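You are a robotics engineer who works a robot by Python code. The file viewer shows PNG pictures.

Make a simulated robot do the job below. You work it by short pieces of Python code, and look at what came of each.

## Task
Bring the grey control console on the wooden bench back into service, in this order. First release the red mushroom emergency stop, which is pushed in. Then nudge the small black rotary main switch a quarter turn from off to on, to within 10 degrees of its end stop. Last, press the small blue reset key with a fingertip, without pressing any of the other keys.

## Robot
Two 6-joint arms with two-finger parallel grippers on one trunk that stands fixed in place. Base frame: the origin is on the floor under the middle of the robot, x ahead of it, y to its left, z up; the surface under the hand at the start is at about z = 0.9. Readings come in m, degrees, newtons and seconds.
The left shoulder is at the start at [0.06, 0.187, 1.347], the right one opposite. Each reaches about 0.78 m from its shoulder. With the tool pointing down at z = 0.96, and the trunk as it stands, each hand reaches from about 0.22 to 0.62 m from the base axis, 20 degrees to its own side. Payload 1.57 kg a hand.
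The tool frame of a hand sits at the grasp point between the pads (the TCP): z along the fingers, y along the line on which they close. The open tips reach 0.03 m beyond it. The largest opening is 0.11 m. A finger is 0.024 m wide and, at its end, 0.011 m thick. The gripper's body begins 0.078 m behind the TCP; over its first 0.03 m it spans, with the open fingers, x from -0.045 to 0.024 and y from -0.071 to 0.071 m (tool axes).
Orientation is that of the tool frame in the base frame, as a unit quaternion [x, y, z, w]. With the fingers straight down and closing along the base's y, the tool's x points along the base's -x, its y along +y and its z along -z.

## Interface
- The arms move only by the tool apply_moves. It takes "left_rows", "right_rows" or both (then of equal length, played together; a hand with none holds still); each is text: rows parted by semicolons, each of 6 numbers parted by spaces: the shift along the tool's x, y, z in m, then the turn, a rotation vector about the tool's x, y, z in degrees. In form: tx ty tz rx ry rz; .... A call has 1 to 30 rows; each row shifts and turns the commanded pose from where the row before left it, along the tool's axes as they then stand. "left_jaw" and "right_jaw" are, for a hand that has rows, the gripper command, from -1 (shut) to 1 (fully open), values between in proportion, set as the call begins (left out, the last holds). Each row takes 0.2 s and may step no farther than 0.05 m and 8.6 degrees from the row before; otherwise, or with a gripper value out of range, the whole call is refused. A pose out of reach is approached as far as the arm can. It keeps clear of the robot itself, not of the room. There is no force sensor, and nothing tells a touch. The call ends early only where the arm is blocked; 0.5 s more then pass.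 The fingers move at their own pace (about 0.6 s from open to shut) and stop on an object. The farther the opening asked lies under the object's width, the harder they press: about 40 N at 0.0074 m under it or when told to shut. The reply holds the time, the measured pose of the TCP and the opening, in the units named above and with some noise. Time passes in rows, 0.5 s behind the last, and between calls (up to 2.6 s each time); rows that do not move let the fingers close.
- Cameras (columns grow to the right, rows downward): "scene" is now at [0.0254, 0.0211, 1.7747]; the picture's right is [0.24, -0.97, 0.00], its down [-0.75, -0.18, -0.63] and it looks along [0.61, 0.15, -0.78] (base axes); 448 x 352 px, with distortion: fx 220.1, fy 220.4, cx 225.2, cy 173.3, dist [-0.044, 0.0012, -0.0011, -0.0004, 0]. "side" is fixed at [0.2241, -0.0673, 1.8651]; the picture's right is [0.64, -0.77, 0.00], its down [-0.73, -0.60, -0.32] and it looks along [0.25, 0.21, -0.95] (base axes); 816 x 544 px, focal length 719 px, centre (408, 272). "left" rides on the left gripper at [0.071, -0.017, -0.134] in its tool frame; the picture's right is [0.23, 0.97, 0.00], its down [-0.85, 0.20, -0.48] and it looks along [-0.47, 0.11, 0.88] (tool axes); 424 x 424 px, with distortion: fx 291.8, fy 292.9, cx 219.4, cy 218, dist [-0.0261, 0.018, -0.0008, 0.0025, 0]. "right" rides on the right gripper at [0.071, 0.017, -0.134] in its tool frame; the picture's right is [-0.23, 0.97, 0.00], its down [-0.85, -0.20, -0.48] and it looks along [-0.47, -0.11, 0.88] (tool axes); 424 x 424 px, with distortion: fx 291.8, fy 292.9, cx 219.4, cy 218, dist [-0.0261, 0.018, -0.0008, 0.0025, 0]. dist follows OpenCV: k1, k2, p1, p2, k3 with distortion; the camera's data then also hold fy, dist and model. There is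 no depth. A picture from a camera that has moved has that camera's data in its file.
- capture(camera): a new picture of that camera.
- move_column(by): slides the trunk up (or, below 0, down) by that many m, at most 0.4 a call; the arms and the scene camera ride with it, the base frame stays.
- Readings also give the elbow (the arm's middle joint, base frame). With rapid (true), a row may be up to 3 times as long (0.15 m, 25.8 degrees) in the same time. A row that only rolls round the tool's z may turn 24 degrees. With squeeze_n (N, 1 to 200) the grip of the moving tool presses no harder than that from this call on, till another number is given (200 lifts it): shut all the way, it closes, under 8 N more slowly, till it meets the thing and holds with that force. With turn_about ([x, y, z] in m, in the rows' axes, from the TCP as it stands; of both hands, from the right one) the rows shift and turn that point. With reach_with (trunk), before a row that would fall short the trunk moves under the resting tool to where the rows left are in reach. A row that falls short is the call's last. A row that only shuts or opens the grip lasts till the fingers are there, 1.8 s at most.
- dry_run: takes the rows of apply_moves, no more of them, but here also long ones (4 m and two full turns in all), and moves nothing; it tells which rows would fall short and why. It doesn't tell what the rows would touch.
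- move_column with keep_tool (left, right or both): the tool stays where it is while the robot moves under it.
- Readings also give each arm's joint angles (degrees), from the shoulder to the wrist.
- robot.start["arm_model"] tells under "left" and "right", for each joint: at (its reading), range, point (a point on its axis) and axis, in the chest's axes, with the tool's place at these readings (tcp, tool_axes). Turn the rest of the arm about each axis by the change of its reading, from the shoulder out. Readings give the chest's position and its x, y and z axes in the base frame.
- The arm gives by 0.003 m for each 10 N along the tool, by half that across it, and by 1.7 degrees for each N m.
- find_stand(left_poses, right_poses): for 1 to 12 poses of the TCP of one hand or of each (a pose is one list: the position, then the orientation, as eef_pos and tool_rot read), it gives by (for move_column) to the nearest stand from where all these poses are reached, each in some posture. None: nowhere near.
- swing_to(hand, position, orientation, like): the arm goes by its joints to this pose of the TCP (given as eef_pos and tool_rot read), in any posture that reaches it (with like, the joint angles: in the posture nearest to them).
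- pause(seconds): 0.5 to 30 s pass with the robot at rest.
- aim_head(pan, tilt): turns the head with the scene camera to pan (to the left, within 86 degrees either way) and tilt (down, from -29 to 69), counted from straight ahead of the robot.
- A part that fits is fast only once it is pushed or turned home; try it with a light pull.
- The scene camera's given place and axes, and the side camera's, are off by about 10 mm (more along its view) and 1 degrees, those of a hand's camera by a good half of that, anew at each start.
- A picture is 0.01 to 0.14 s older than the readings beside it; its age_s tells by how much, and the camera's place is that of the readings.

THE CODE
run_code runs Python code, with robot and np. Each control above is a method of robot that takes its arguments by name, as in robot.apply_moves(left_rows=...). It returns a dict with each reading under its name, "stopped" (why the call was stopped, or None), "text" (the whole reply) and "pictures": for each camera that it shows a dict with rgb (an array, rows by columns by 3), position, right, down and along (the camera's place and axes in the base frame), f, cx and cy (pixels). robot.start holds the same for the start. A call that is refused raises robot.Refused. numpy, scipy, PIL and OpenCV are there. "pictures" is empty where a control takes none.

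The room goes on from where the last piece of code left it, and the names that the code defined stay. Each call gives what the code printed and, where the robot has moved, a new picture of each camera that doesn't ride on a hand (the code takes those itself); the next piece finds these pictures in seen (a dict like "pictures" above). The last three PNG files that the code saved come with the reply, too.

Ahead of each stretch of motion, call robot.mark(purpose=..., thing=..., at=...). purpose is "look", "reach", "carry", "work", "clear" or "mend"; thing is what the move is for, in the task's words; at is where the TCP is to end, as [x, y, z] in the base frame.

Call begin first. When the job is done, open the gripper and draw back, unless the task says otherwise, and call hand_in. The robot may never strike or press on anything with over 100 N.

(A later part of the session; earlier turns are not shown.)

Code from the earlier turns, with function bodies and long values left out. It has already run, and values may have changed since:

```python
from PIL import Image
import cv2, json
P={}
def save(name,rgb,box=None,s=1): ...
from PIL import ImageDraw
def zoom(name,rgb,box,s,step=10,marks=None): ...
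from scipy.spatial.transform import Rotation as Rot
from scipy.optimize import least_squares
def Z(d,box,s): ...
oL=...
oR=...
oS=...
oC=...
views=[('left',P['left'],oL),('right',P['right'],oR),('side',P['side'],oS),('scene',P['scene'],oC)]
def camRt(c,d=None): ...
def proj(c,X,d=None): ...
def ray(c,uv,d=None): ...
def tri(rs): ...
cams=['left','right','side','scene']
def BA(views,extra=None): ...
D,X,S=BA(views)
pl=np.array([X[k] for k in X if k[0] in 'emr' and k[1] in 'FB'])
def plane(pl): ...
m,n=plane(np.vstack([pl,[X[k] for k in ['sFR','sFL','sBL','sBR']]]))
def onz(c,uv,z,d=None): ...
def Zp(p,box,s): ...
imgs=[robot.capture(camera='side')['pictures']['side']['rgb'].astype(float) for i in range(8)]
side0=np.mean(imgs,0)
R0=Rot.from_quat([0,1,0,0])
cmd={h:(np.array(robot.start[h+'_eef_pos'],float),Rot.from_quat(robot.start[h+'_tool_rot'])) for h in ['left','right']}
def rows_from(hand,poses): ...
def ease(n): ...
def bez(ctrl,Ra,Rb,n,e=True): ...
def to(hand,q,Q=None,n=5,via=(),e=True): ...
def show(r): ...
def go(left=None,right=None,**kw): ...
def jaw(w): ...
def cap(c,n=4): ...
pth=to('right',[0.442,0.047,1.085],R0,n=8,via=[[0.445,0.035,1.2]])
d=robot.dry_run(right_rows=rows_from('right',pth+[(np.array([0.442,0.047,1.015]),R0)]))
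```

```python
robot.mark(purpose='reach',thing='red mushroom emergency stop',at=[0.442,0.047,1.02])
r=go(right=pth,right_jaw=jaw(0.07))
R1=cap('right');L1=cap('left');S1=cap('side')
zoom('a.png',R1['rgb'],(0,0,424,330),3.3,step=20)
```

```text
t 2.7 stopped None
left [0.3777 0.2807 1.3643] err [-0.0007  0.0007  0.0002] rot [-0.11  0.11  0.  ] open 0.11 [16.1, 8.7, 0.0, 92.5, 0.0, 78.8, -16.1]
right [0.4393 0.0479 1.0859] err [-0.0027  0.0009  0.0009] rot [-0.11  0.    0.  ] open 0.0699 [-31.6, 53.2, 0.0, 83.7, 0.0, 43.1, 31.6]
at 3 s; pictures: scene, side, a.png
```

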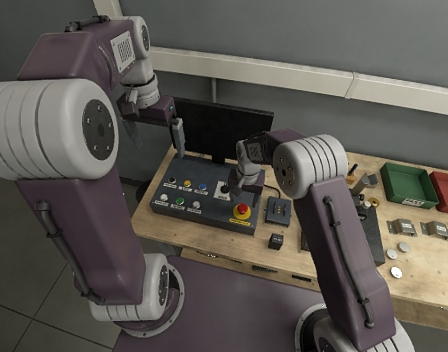

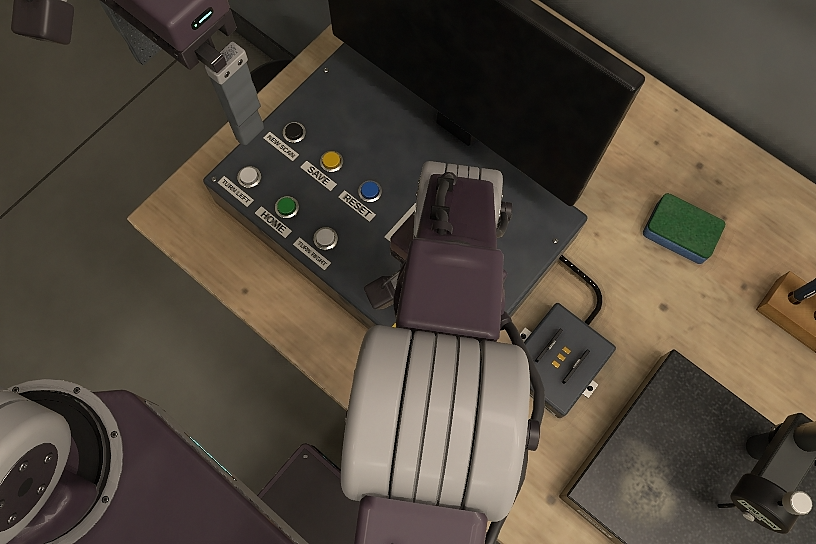

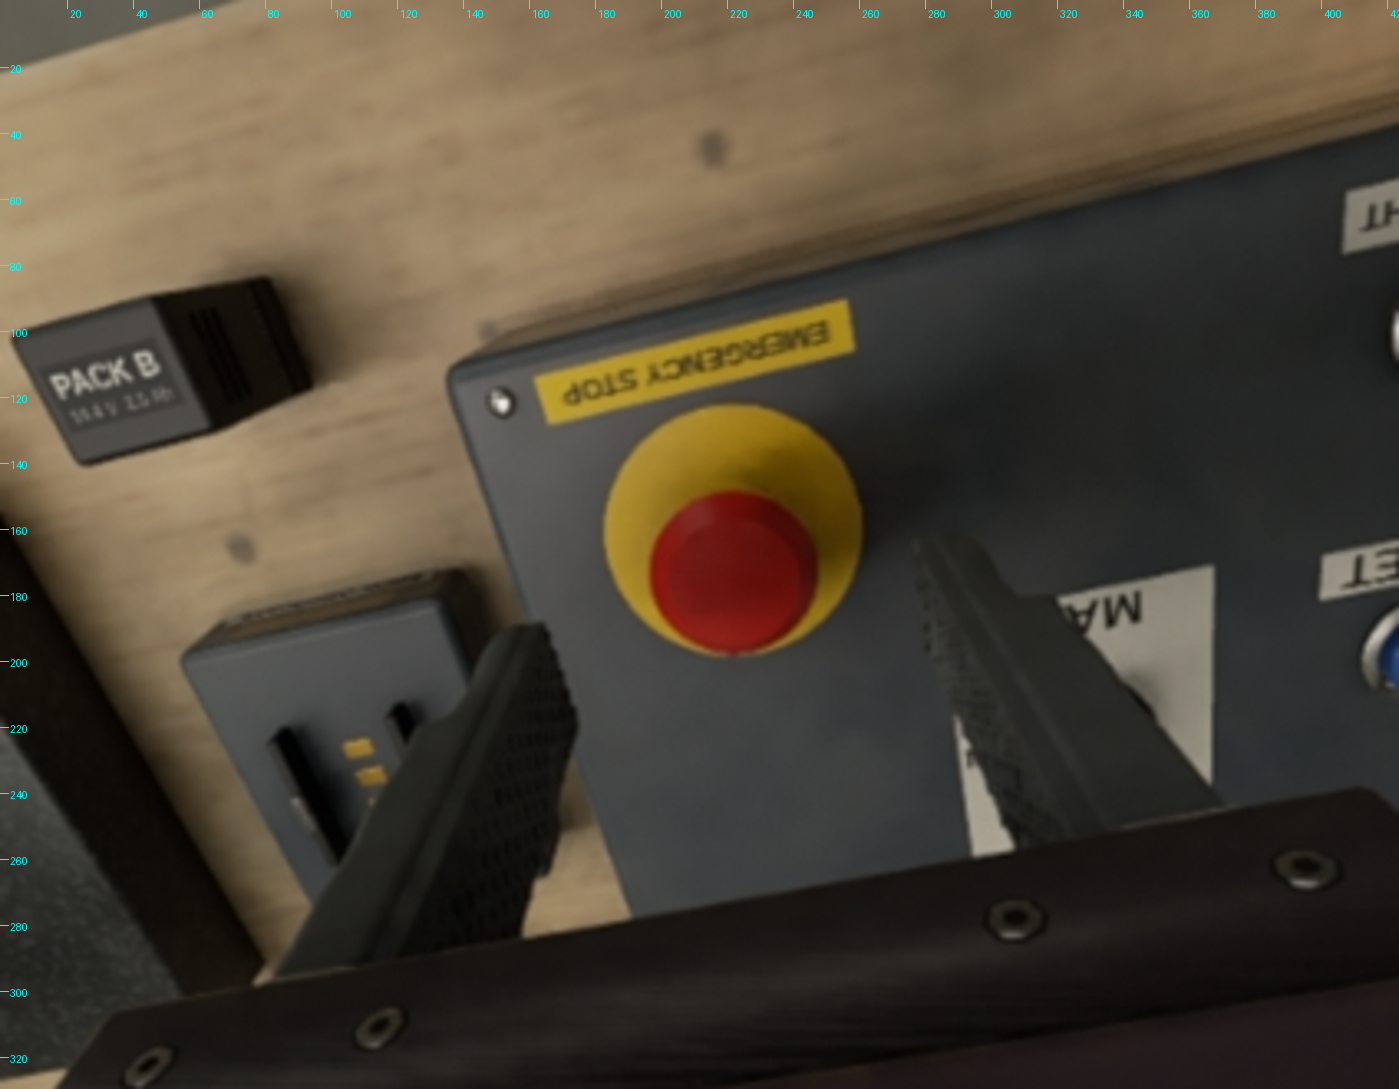

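```python
oR1=Z(dict(sFR=(501,402),eFR=(533,377),eFL=(848,298),eBL=(856,351),eBR=(549,426),mFL=(1214,565),k2=(712,149),k3=(488,330),red=(733,586),rFR=(1321,556),rBR=(1319,601)),(0,0),3.3)
oS['sBR']=(555.5,241)
views.append(('right',R1,oR1))
D,X,S=BA(views)
for c in cams: print(c,D[c][:3],np.degrees(D[c][3:]))
for k in ['red','blue','mark','eFR','eBL','mFL','mBR','k2']: print(k,X[k],S[k])
def toolpose(c,hand):
    # tool pose from the nominal camera pose
    s=1 if hand=='right' else -1
    c0=P[hand];R,t=camRt(c0)
    T=Rot.from_quat(robot.start[hand+'_tool_rot']).as_matrix();p=np.array(robot.start[hand+'_eef_pos'])
    Rc=T.T@R;tc=T.T@(t-p)
    R2,t2=camRt(c);T2=R2@Rc.T;return T2,t2-T2@tc
def tips(c,hand,w,d=None,hw=0.012):
    T,p=toolpose(c,hand)
    return proj(c,np.array([p+T@np.array([a*hw,b*w/2,0.03]) for b in(-1,1) for a in(1,-1)]),d)
print(toolpose(R1,'right')[1])
zoom('a.png',R1['rgb']*1.6**1*0.9,(130,110,320,260),7,marks=tips(R1,'right',0.07,D['right']))
zoom('b.png',np.clip(P['right']['rgb']*1.5,0,255),(100,130,350,270),5.5,marks=tips(P['right'],'right',0.11,D['right']))
zoom('c.png',np.clip(L1['rgb']*1.5,0,255),(90,120,350,260),5.5,marks=tips(L1,'left',0.11,D['left']))
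```

```text
rms 0.5451546079927317
left [0.0012 0.0024 0.006 ] [ 0.1129  0.3839 -0.0194]
right [-0.0014 -0.     -0.0107] [ 0.038  -0.2763 -0.2818]
side [ 0.0006  0.0011 -0.0015] [-0.1214  0.5438 -0.6401]
scene [0.0008 0.007  0.0092] [-1.7838  0.5704 -0.3474]
red [0.4419 0.0451 1.0115] [0.0034 0.0027 0.0053]
blue [0.5168 0.2304 0.9822] [0.0034 0.0027 0.0053]
mark [0.5405 0.1363 0.9997] [0.0035 0.0029 0.0058]
eFR [0.3902 0.005  0.9744] [0.0032 0.0027 0.0045]
eBL [0.4024 0.0857 0.9742] [0.0032 0.0026 0.0047]
mFL [0.4795 0.1731 0.9745] [0.0032 0.0026 0.0048]
mBR [0.5642 0.0969 0.9774] [0.0037 0.0029 0.006 ]
k2 [0.3487 0.0601 0.8996] [0.0032 0.0027 0.0049]
[0.4406 0.0473 1.0852]
at 3 s; pictures: a.png, b.png, c.png
```

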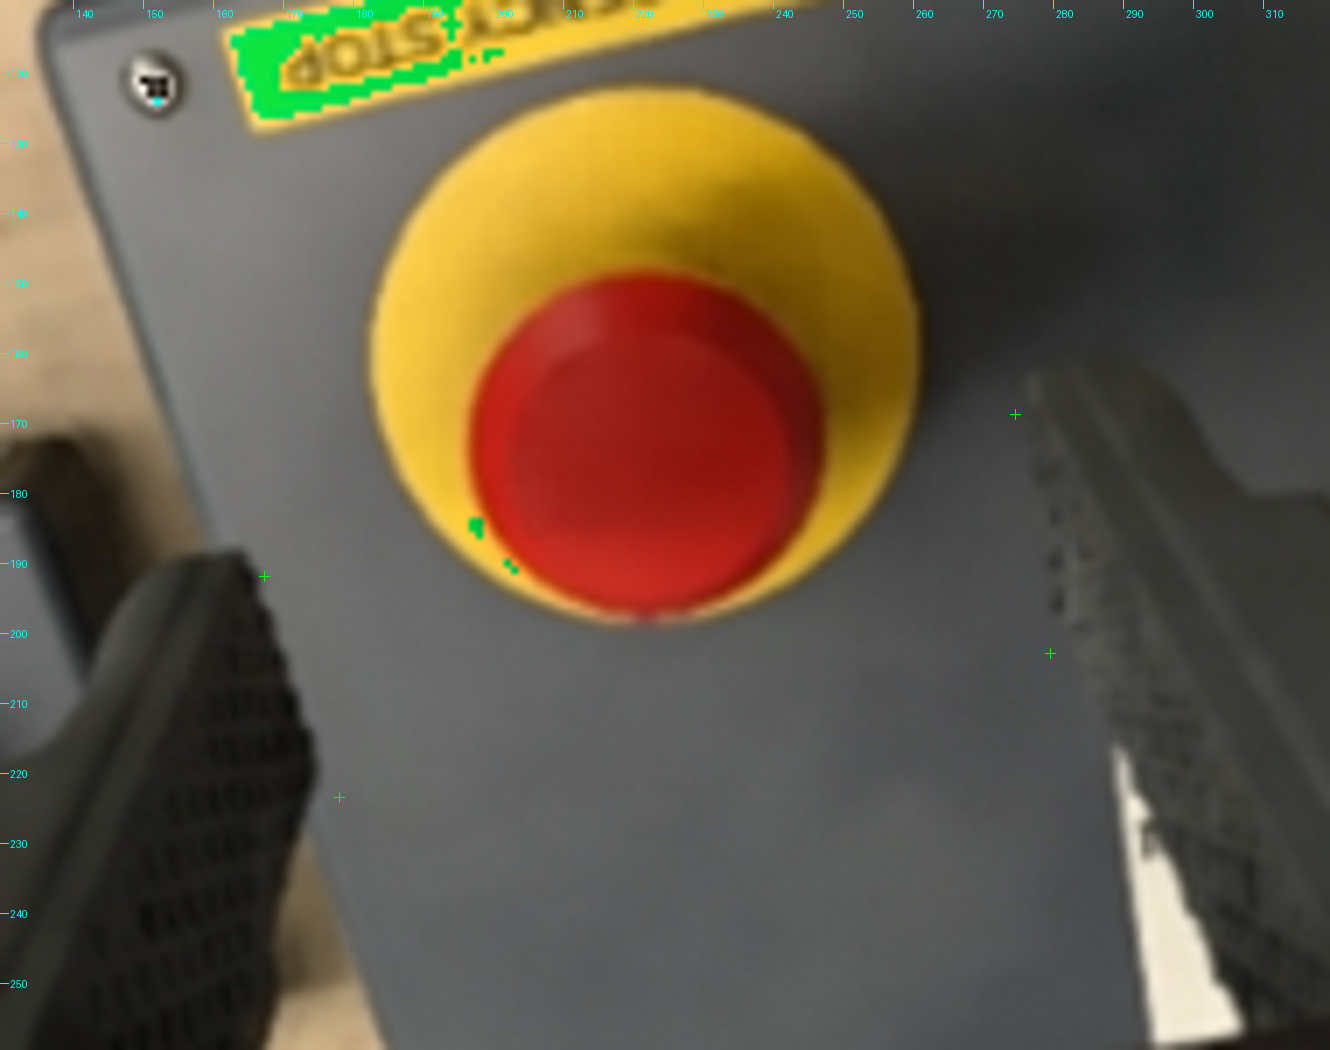

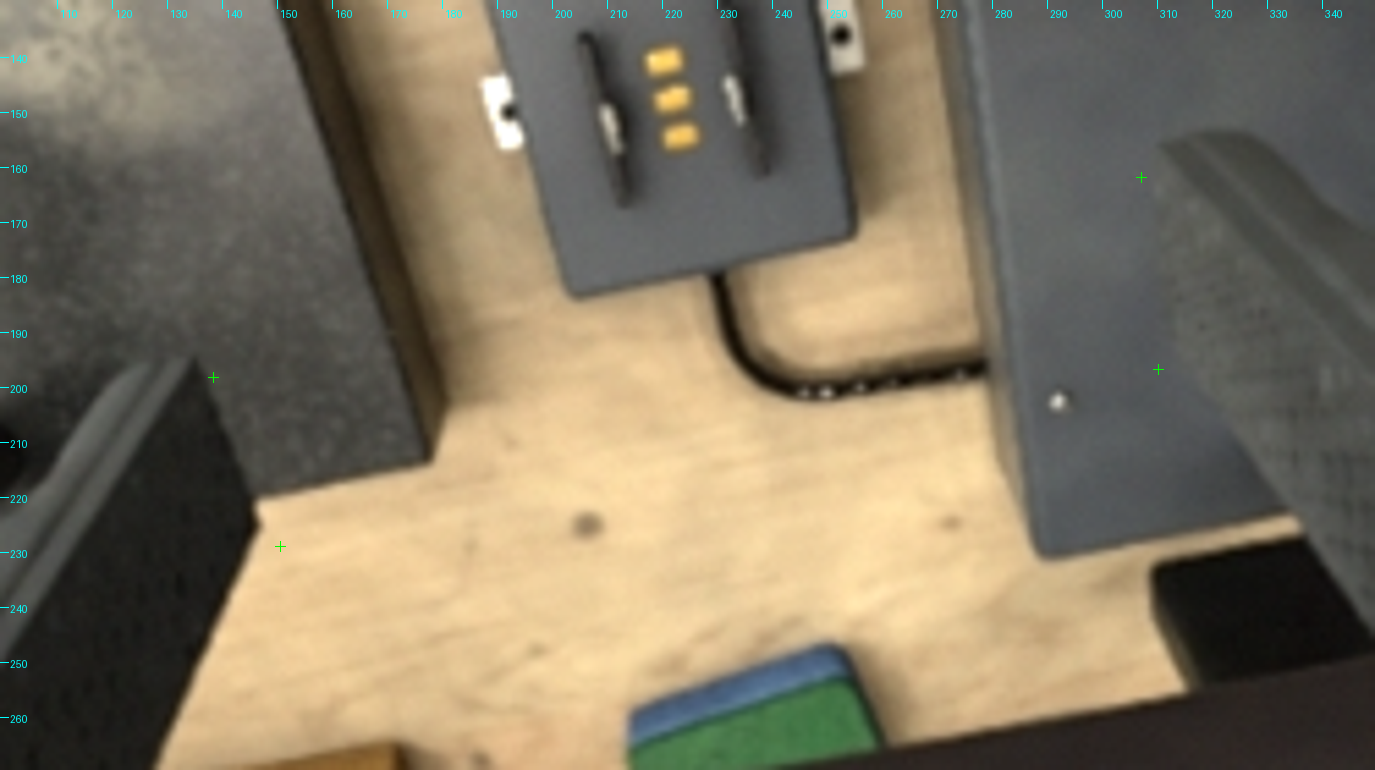

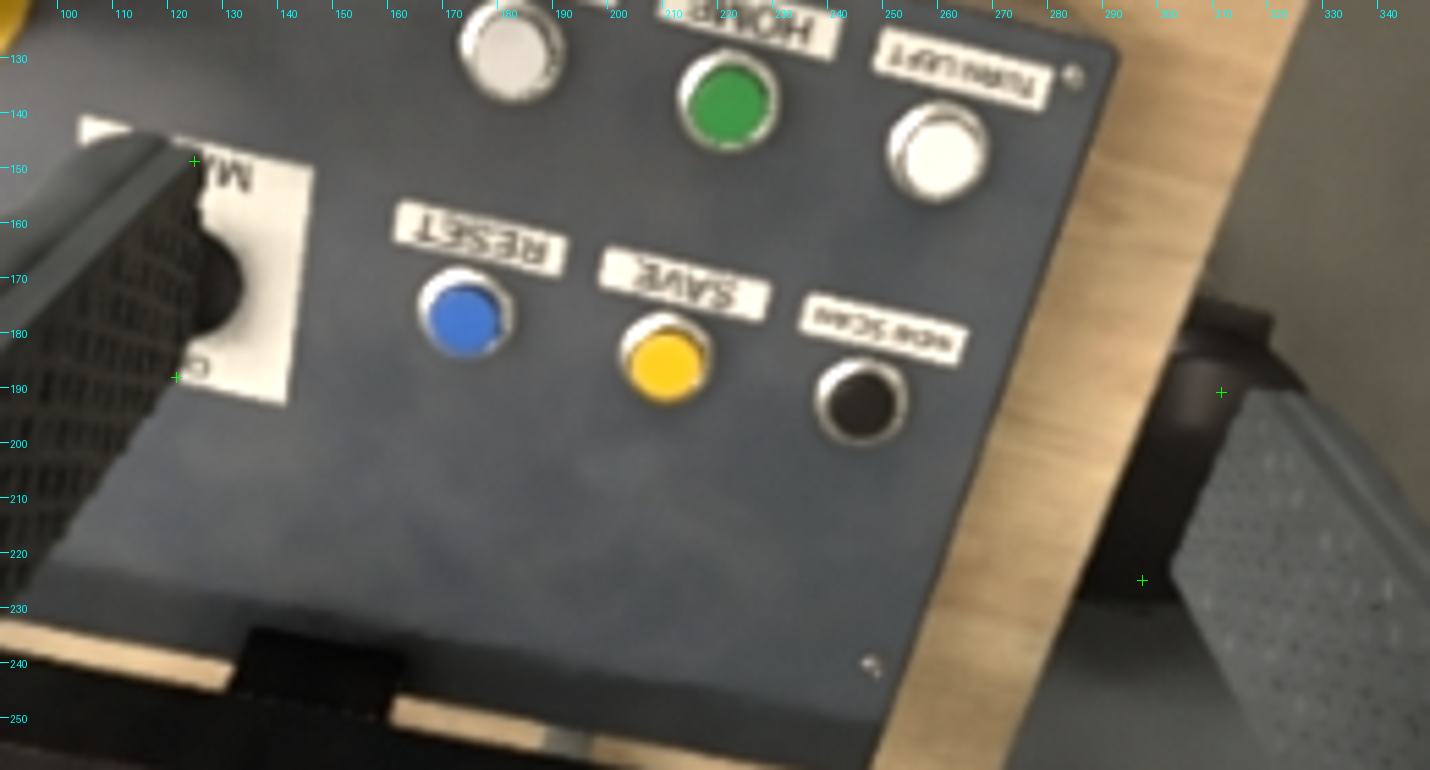

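```python
def zoom(name,rgb,box,s,step=10,marks=None,gain=1):
    im=Image.fromarray(np.clip(np.asarray(rgb)*float(gain),0,255).astype(np.uint8)).crop(box)
    im=im.resize((int(im.width*s),int(im.height*s)),Image.BICUBIC)
    d=ImageDraw.Draw(im)
    x0,y0,x1,y1=box
    for x in range((x0//step+1)*step,x1,step):
        X=(x-x0+0.5)*s; d.line([(X,0),(X,8)],fill=(0,255,255)); d.text((X+2,8),str(x),fill=(0,255,255))
    for y in range((y0//step+1)*step,y1,step):
        Y=(y-y0+0.5)*s; d.line([(0,Y),(8,Y)],fill=(0,255,255)); d.text((10,Y-5),str(y),fill=(0,255,255))
    if marks is not None:
        for m in marks:
            X=(m[0]-x0+0.5)*s;Y=(m[1]-y0+0.5)*s
            d.line([(X-3,Y),(X+3,Y)],fill=(0,255,0));d.line([(X,Y-3),(X,Y+3)],fill=(0,255,0))
    im.save(name)
tipobs=[('right',R1,0.07,np.array([Zp(p,(130,110),7) for p in [(245,550),(318,772),(1028,374),(1065,618)]]),[1,1,1,.5]),
('right',P['right'],0.11,np.array([Zp(p,(100,130),5.5) for p in [(194,358),(260,523),(1160,146),(1177,345)]]),[1,1,1,.5]),
('left',L1,0.11,np.array([Zp(p,(90,120),5.5) for p in [(203,147),(183,372),(1247,391),(1170,570)]]),[.7,.3,1,1])]
def extra(D,X):
    r=[((tips(c,h,w,D[h])-o)*np.array(wt)[:,None]).ravel()/0.8 for h,c,w,o,wt in tipobs]
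    zs=np.array([X[k][2] for k in X if k[0] in 'emr' and k[1] in 'FB'])
    r.append((zs-zs.mean())/0.0007)
    return np.concatenate(r)
D,X,S=BA(views,extra)
for c in cams: print(c,D[c][:3],np.degrees(D[c][3:]))
for k in ['red','blue','mark','eFR','eBL','mFL','mBR','k2']: print(k,X[k],S[k])
for h,c,w,o,wt in tipobs: print((tips(c,h,w,D[h])-o).round(1).tolist())
zp=X['eFR'][2]
print('disc',onz(R1,Zp((646,354),(130,110),7),zp,D['right']))
def circ(c,r,z,n=36): a=np.linspace(0,2*np.pi,n,endpoint=False);return np.c_[c[0]+r*np.cos(a),c[1]+r*np.sin(a),np.full(n,z)]
ec=onz(R1,Zp((646,354),(130,110),7),zp,D['right'])+np.array([0.0012,0,0])
mk=np.vstack([circ(ec,.035,zp),circ(ec,.02,zp+.029),circ(ec,.0155,zp+.036)])
zoom('a.png',R1['rgb'],(160,110,290,220),8,marks=proj(R1,mk,D['right']),gain=1.3)
zoom('b.png',P['left']['rgb'],(40,80,110,145),12,marks=proj(P['left'],mk,D['left']),gain=1.3)
C1=cap('scene',8)
zoom('c.png',C1['rgb'],(220,170,270,230),15,gain=1.3)
```

```text
rms 0.5867596261620747
left [-0.0011  0.0022  0.01  ] [-0.1449  0.5533 -0.1524]
right [-0.0011  0.0018 -0.004 ] [-0.0796 -0.2297 -0.3875]
side [0.0039 0.0017 0.002 ] [ 0.0199  0.5731 -0.8121]
scene [0.0022 0.0071 0.0135] [-1.7183  0.5629 -0.4916]
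red [0.4473 0.0443 1.0063] [0.0012 0.0008 0.0032]
blue [0.522  0.2303 0.977 ] [0.0012 0.0008 0.0027]
mark [0.5463 0.1362 0.9935] [0.0015 0.0014 0.0037]
eFR [0.3957 0.0039 0.9688] [0.0005 0.0005 0.0015]
eBL [0.4077 0.0849 0.9688] [0.0005 0.0004 0.0015]
mFL [0.4849 0.1727 0.9688] [0.0007 0.0005 0.0015]
mBR [0.5711 0.0973 0.9689] [0.001  0.0007 0.0016]
k2 [0.3541 0.0591 0.8935] [0.0005 0.0005 0.0022]
[[0.1, -0.8], [0.9, 0.3], [-0.3, 0.2], [-0.6, 1.1]]
[[-0.1, -0.8], [0.7, 1.2], [-0.7, -0.1], [-0.7, 0.3]]
[[-0.4, -0.3], [-0.4, -0.8], [0.7, -1.0], [-0.4, 1.4]]
disc [0.4459 0.0449 0.9688]
at 3 s; pictures: a.png, b.png, c.png
```

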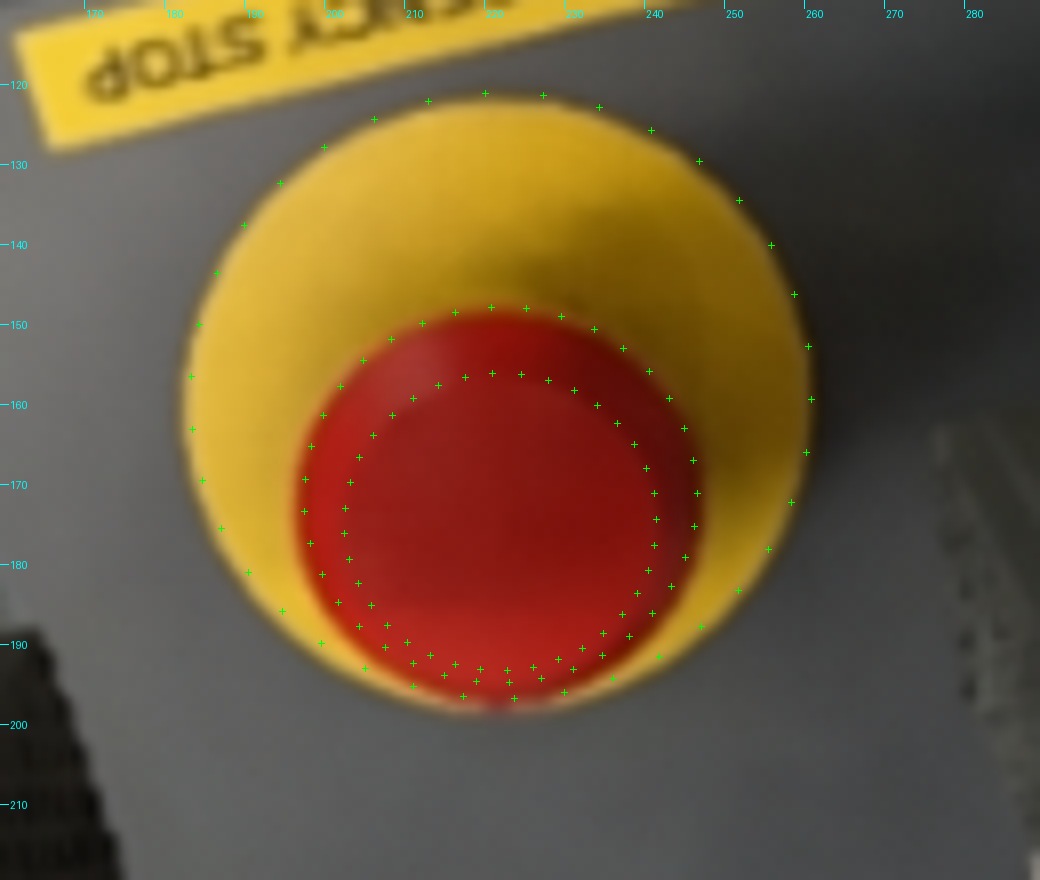

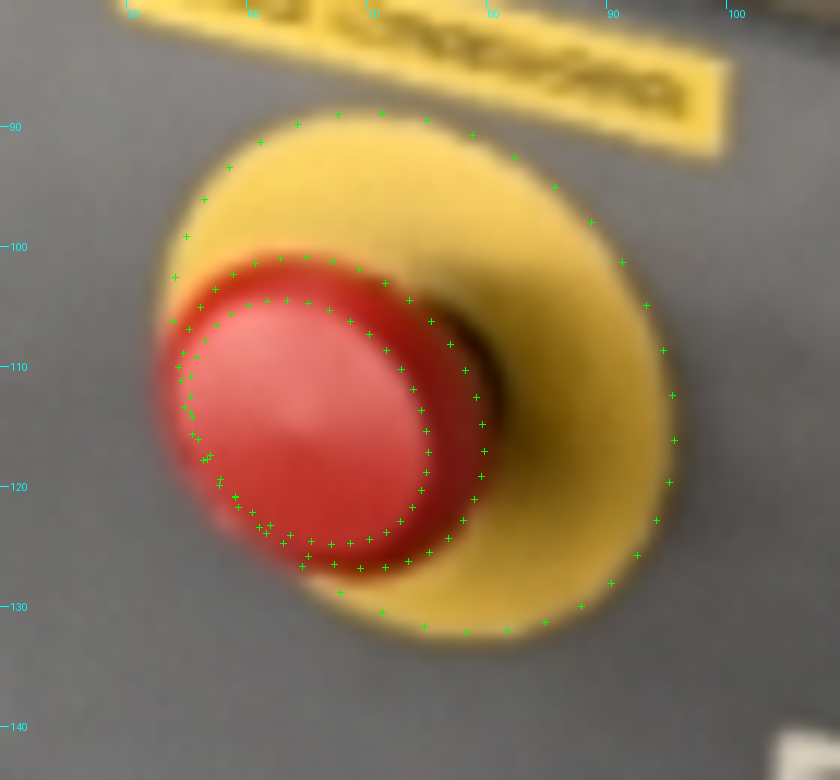

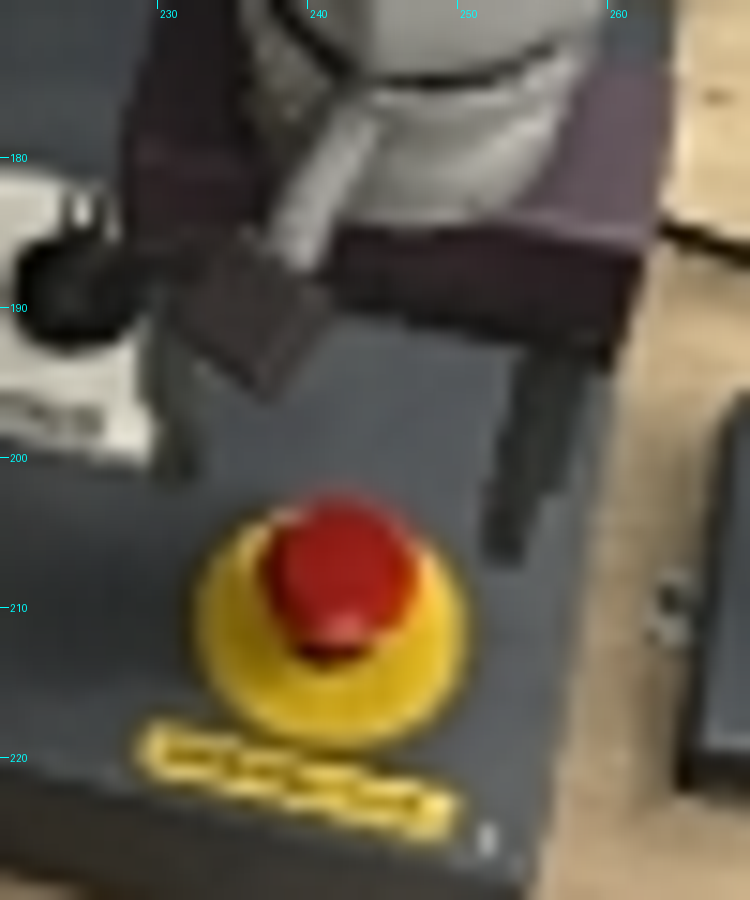

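```python
robot.mark(purpose='reach',thing='red mushroom emergency stop',at=[0.447,0.0445,1.016])
r=go(right=to('right',[0.4475,0.0445,1.016],n=4,via=[[0.4475,0.0445,1.06]]))
R2=cap('right')
print(toolpose(R2,'right')[1])
r=go(right=[cmd['right']],right_jaw=-1,squeeze_n=30)
R3=cap('right');L3=cap('left');C3=cap('scene')
print(toolpose(R3,'right')[1])
zoom('a.png',R2['rgb'],(100,90,360,300),4.5,marks=proj(R2,mk,D['right']),gain=1.3)
zoom('b.png',R3['rgb'],(100,90,360,300),4.5,gain=1.3)
zoom('c.png',L3['rgb'],(10,60,130,170),8,gain=1.3)
```

```text
t 3.9 stopped None
left [0.3777 0.2808 1.3644] err [-0.0007  0.0008  0.0003] rot [-0.11  0.11  0.  ] open 0.11 [16.1, 8.7, 0.0, 92.5, 0.0, 78.8, -16.1]
right [0.4465 0.0435 1.018 ] err [-0.001 -0.001  0.002] rot [-0.11  0.11  0.  ] open 0.0699 [-30.9, 63.8, 0.0, 79.4, 0.0, 37.0, 30.9]
[0.4464 0.0441 1.0168]
t 5.5 stopped None
left [0.3777 0.281  1.3642] err [-0.0007  0.001   0.0001] rot [-0.11  0.11  0.  ] open 0.11 [15.9, 8.8, 0.0, 92.4, 0.0, 78.9, -15.9]
right [0.4457 0.045  1.0181] err [-0.0018  0.0005  0.0021] rot [-0.23  0.11  0.  ] open 0.041 [-31.0, 63.8, 0.0, 79.3, -0.1, 37.0, 31.1]
[0.4471 0.045  1.0176]
at 5 s; pictures: scene, side, a.png, b.png, c.png
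```

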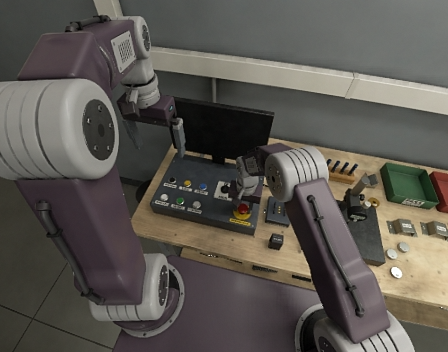

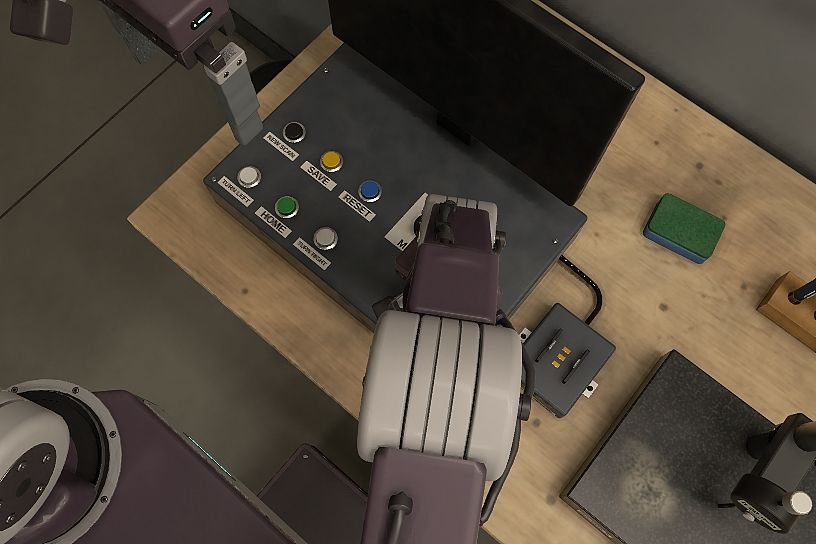

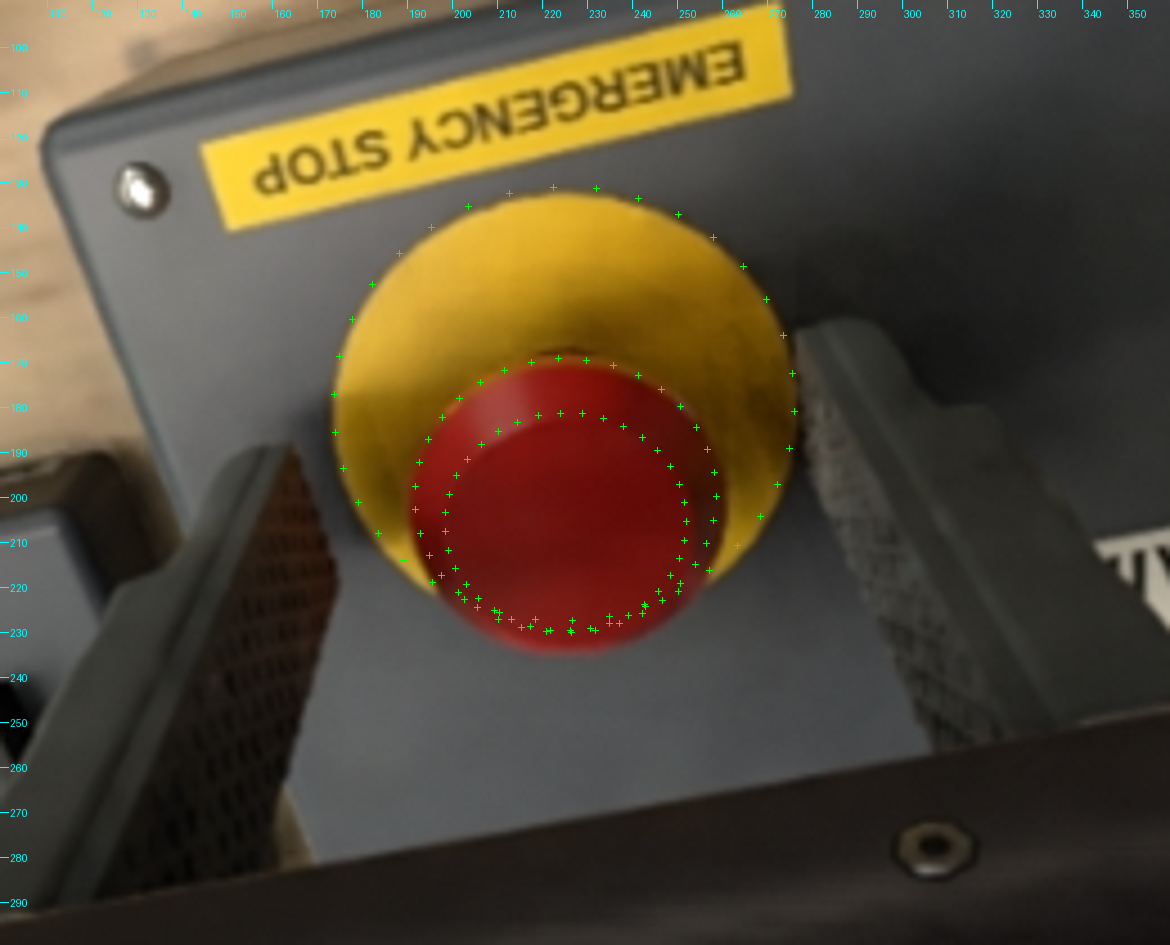

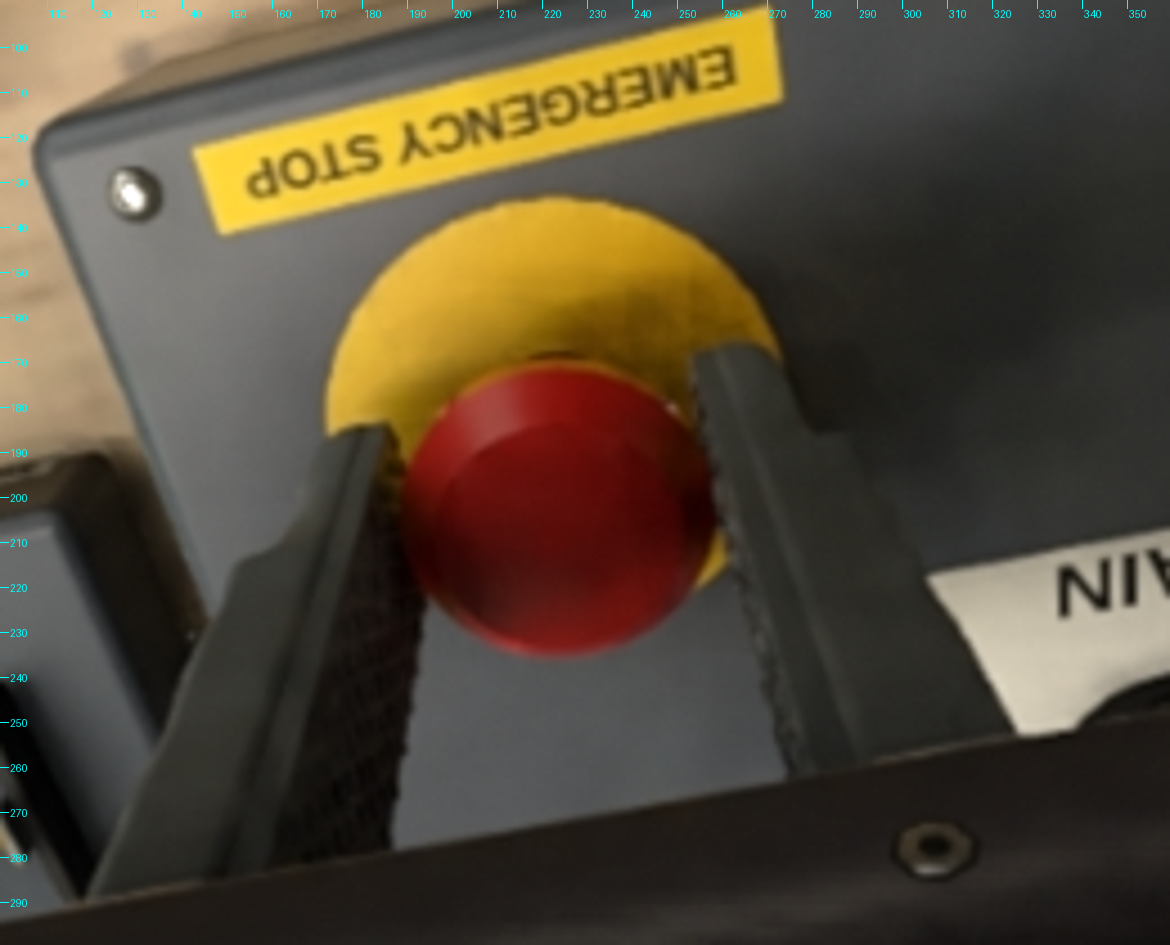

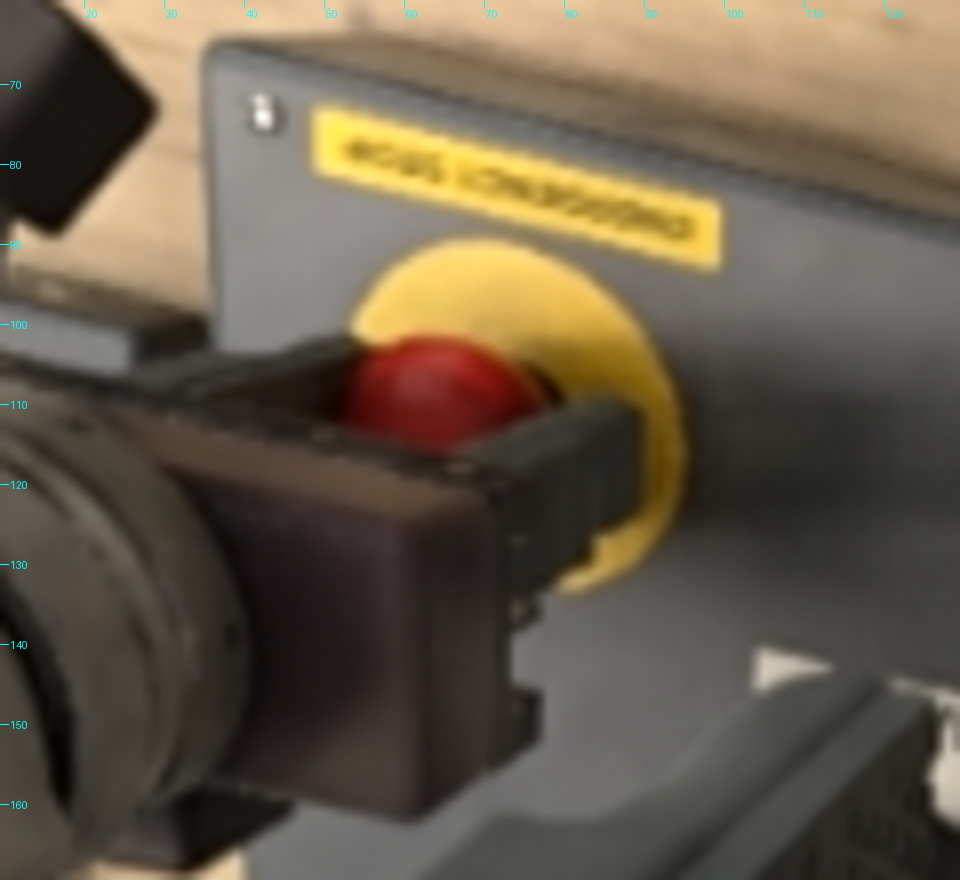

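```python
robot.mark(purpose='work',thing='red mushroom emergency stop',at=[0.4475,0.0445,1.027])
r=go(right=to('right',[0.4475,0.0445,1.027],n=4))
R4=cap('right');L4=cap('left');C4=cap('scene')
print(toolpose(R4,'right')[1])
zoom('b.png',R4['rgb'],(100,90,360,300),4.5,gain=1.3)
zoom('c.png',L4['rgb'],(10,60,130,170),8,gain=1.3)
```

```text
t 6.6 stopped None
left [0.3791 0.281  1.3635] err [ 0.0007  0.001  -0.0006] rot [-0.11  0.11  0.  ] open 0.11 [15.8, 8.7, 0.0, 92.4, 0.0, 78.9, -15.8]
right [0.4447 0.0463 1.0269] err [-0.0028  0.0018 -0.0001] rot [-0.23  0.23  0.  ] open 0.041 [-31.0, 62.4, 0.0, 80.2, -0.1, 37.6, 31.0]
[0.4462 0.0462 1.0257]
at 7 s; pictures: scene, side, b.png, c.png
```

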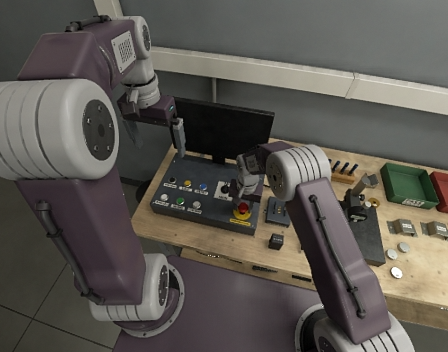

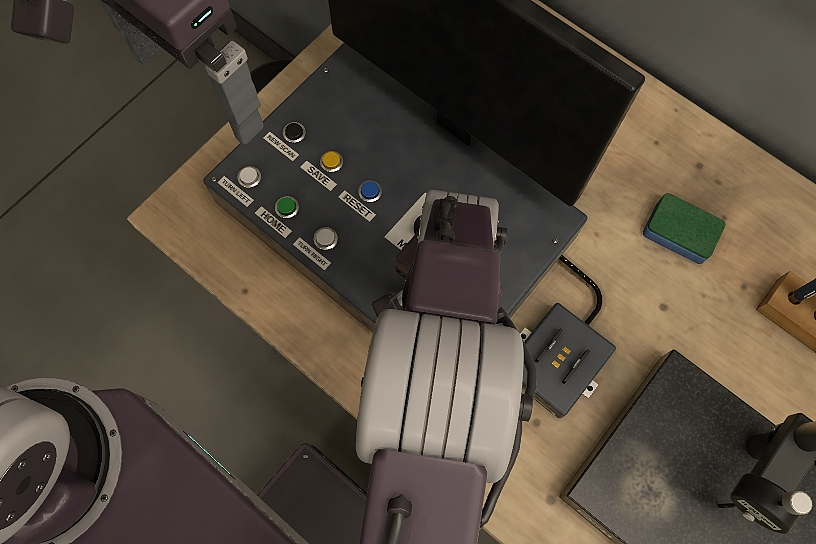

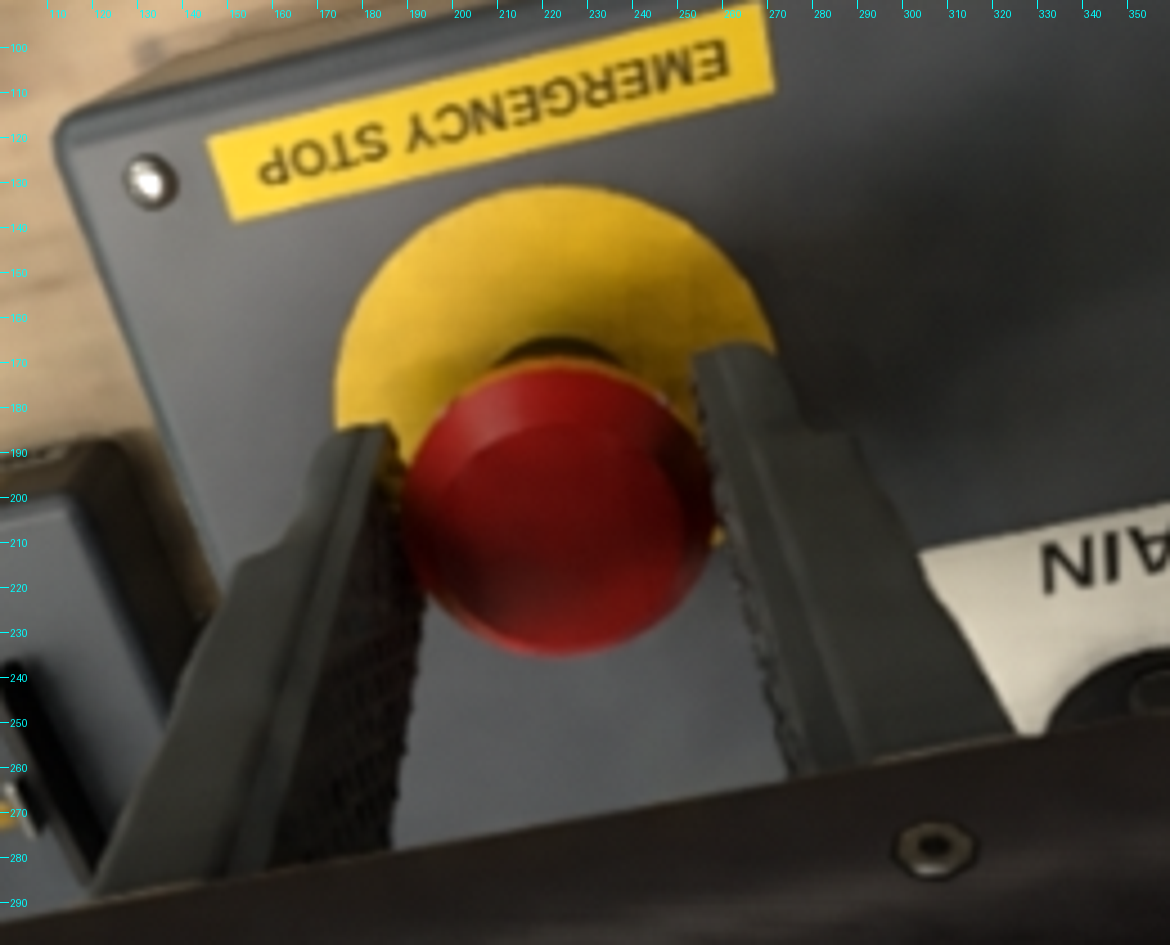

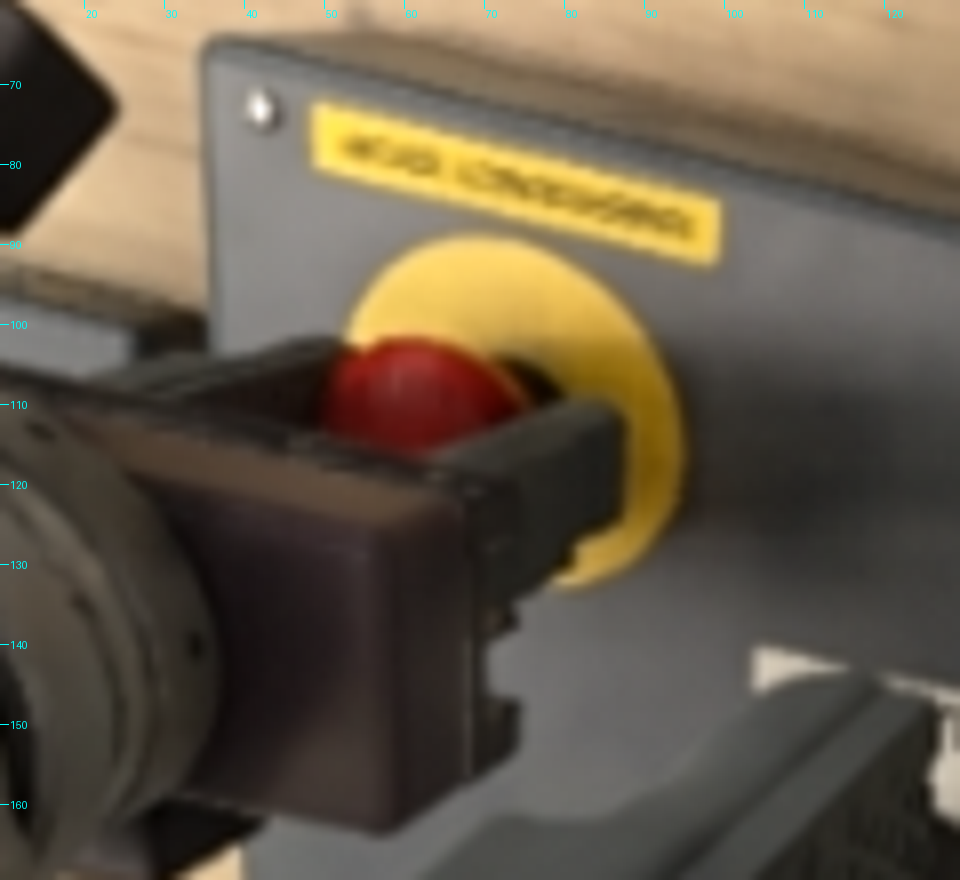

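```python
def gray(c): return cv2.cvtColor(np.clip(c['rgb'],0,255).astype(np.uint8),cv2.COLOR_RGB2GRAY)
def relshift(A,B,hand,z,mask):
    # camera shift of B against A from the panel's texture, at the same orientation
    from scipy.ndimage import map_coordinates,gaussian_filter
    a=gaussian_filter(A['rgb'].mean(2),.8);b=gaussian_filter(B['rgb'].mean(2),.8)
    vs,us=np.nonzero(mask);W=np.array([onz(A,(u,v),z,D[hand]) for u,v in zip(us,vs)]);ia=a[vs,us]
    def f(p):
        uv=proj(B,W+p[:3],D[hand]);return map_coordinates(b,[uv[:,1],uv[:,0]],order=1)*(1+p[3])+p[4]*100-ia
    s=least_squares(f,np.zeros(5),x_scale=[.001,.001,.001,.1,.1],diff_step=None)
    return s.x[:3], np.sqrt(np.mean(s.fun**2))
mask=np.zeros((424,424),bool)
mask[85:160,120:290]=True
yy,xx=np.mgrid[:424,:424];mask&=(yy>120-(xx-120)*0.26)
d,e=relshift(R3,R4,'right',zp,mask)
print('reading shift',R4['position']-R3['position'],'picture shift',R4['position']-R3['position']-d,e)
```

```text
reading shift [-0.0008  0.0013  0.0082] picture shift [0.     0.0002 0.0087] 2.3354426758090128
at 7 s; pictures: none, as the robot has not moved
```

```python
robot.mark(purpose='work',thing='red mushroom emergency stop',at=[0.4475,0.0445,1.030])
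r=go(right=to('right',[0.4475,0.0445,1.030],n=1))
R5=cap('right');L5=cap('left')
d,e=relshift(R3,R5,'right',zp,mask)
print('reading shift',R5['position']-R3['position'],'picture shift',R5['position']-R3['position']-d,e)
zoom('b.png',R5['rgb'],(100,90,360,300),4.5,gain=1.3)
```

```text
t 7.1 stopped None
left [0.3796 0.2805 1.364 ] err [ 0.0012  0.0005 -0.0001] rot [-0.11  0.23  0.  ] open 0.11 [15.8, 8.6, 0.0, 92.5, 0.0, 78.9, -15.8]
right [0.4447 0.0463 1.0271] err [-0.0028  0.0018 -0.0029] rot [-0.23  0.23  0.  ] open 0.041 [-31.1, 62.3, 0.0, 80.3, -0.2, 37.7, 31.2]
reading shift [-0.0007  0.0015  0.0084] picture shift [0.0001 0.0003 0.0089] 2.3420217261168896
at 7 s; pictures: scene, side, b.png
```

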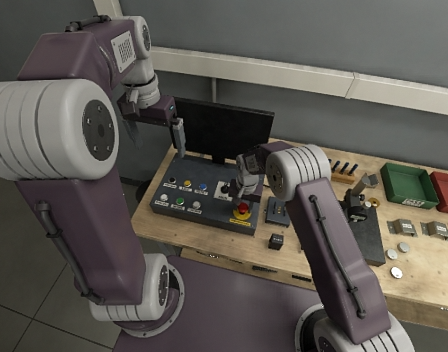

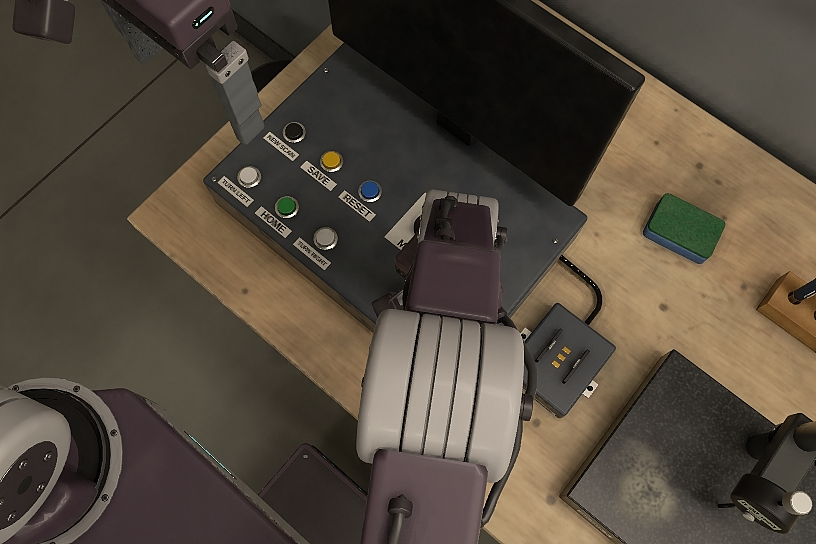

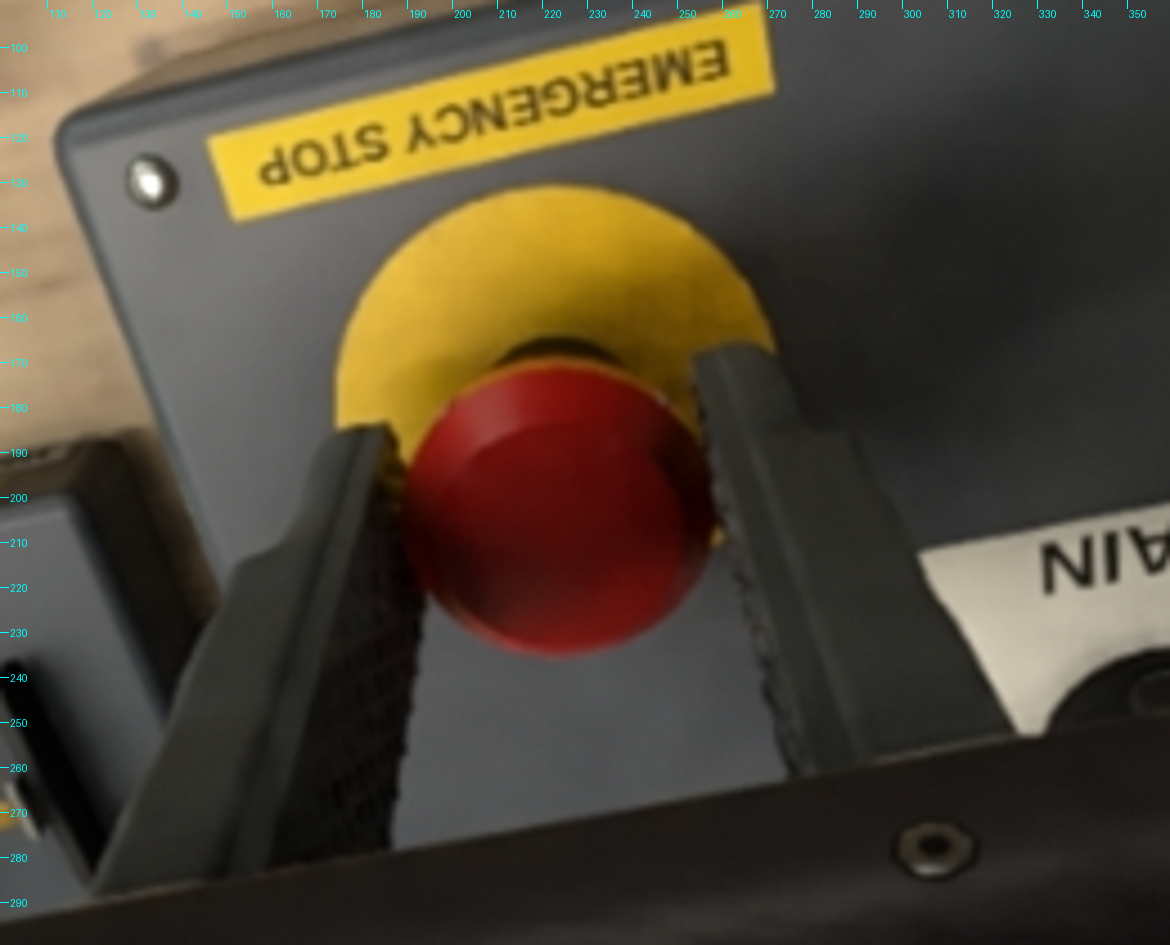

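```python
robot.mark(purpose='clear',thing='red mushroom emergency stop',at=[0.44,-0.17,1.2])
r=go(right=[cmd['right']],right_jaw=jaw(0.075))
R6=cap('right');L6=cap('left')
# the cap's outline in the first (pushed in) picture, as a model
mk0=np.vstack([circ([0.448,0.0447],.0207,zp+.031),circ([0.448,0.0447],.016,zp+.039)])
mk1=mk0+[0,0,0.0089]
zoom('a.png',R2['rgb'],(160,120,290,250),7,marks=proj(R2,mk0,D['right']),gain=1.3)
zoom('b.png',R6['rgb'],(160,120,290,250),7,marks=proj(R6,mk1,D['right']),gain=1.3)
zoom('c.png',L6['rgb'],(10,60,130,170),8,gain=1.3)
```

```text
t 8.2 stopped None
left [0.3792 0.2806 1.3646] err [0.0008 0.0006 0.0005] rot [-0.11  0.11  0.  ] open 0.11 [16.1, 8.7, 0.0, 92.5, 0.0, 78.8, -16.0]
right [0.4462 0.0422 1.0295] err [-0.0013 -0.0023 -0.0005] rot [0.11 0.   0.  ] open 0.0749 [-30.7, 61.6, 0.0, 80.6, 0.2, 37.7, 30.5]
at 8 s; pictures: scene, side, a.png, b.png, c.png
```

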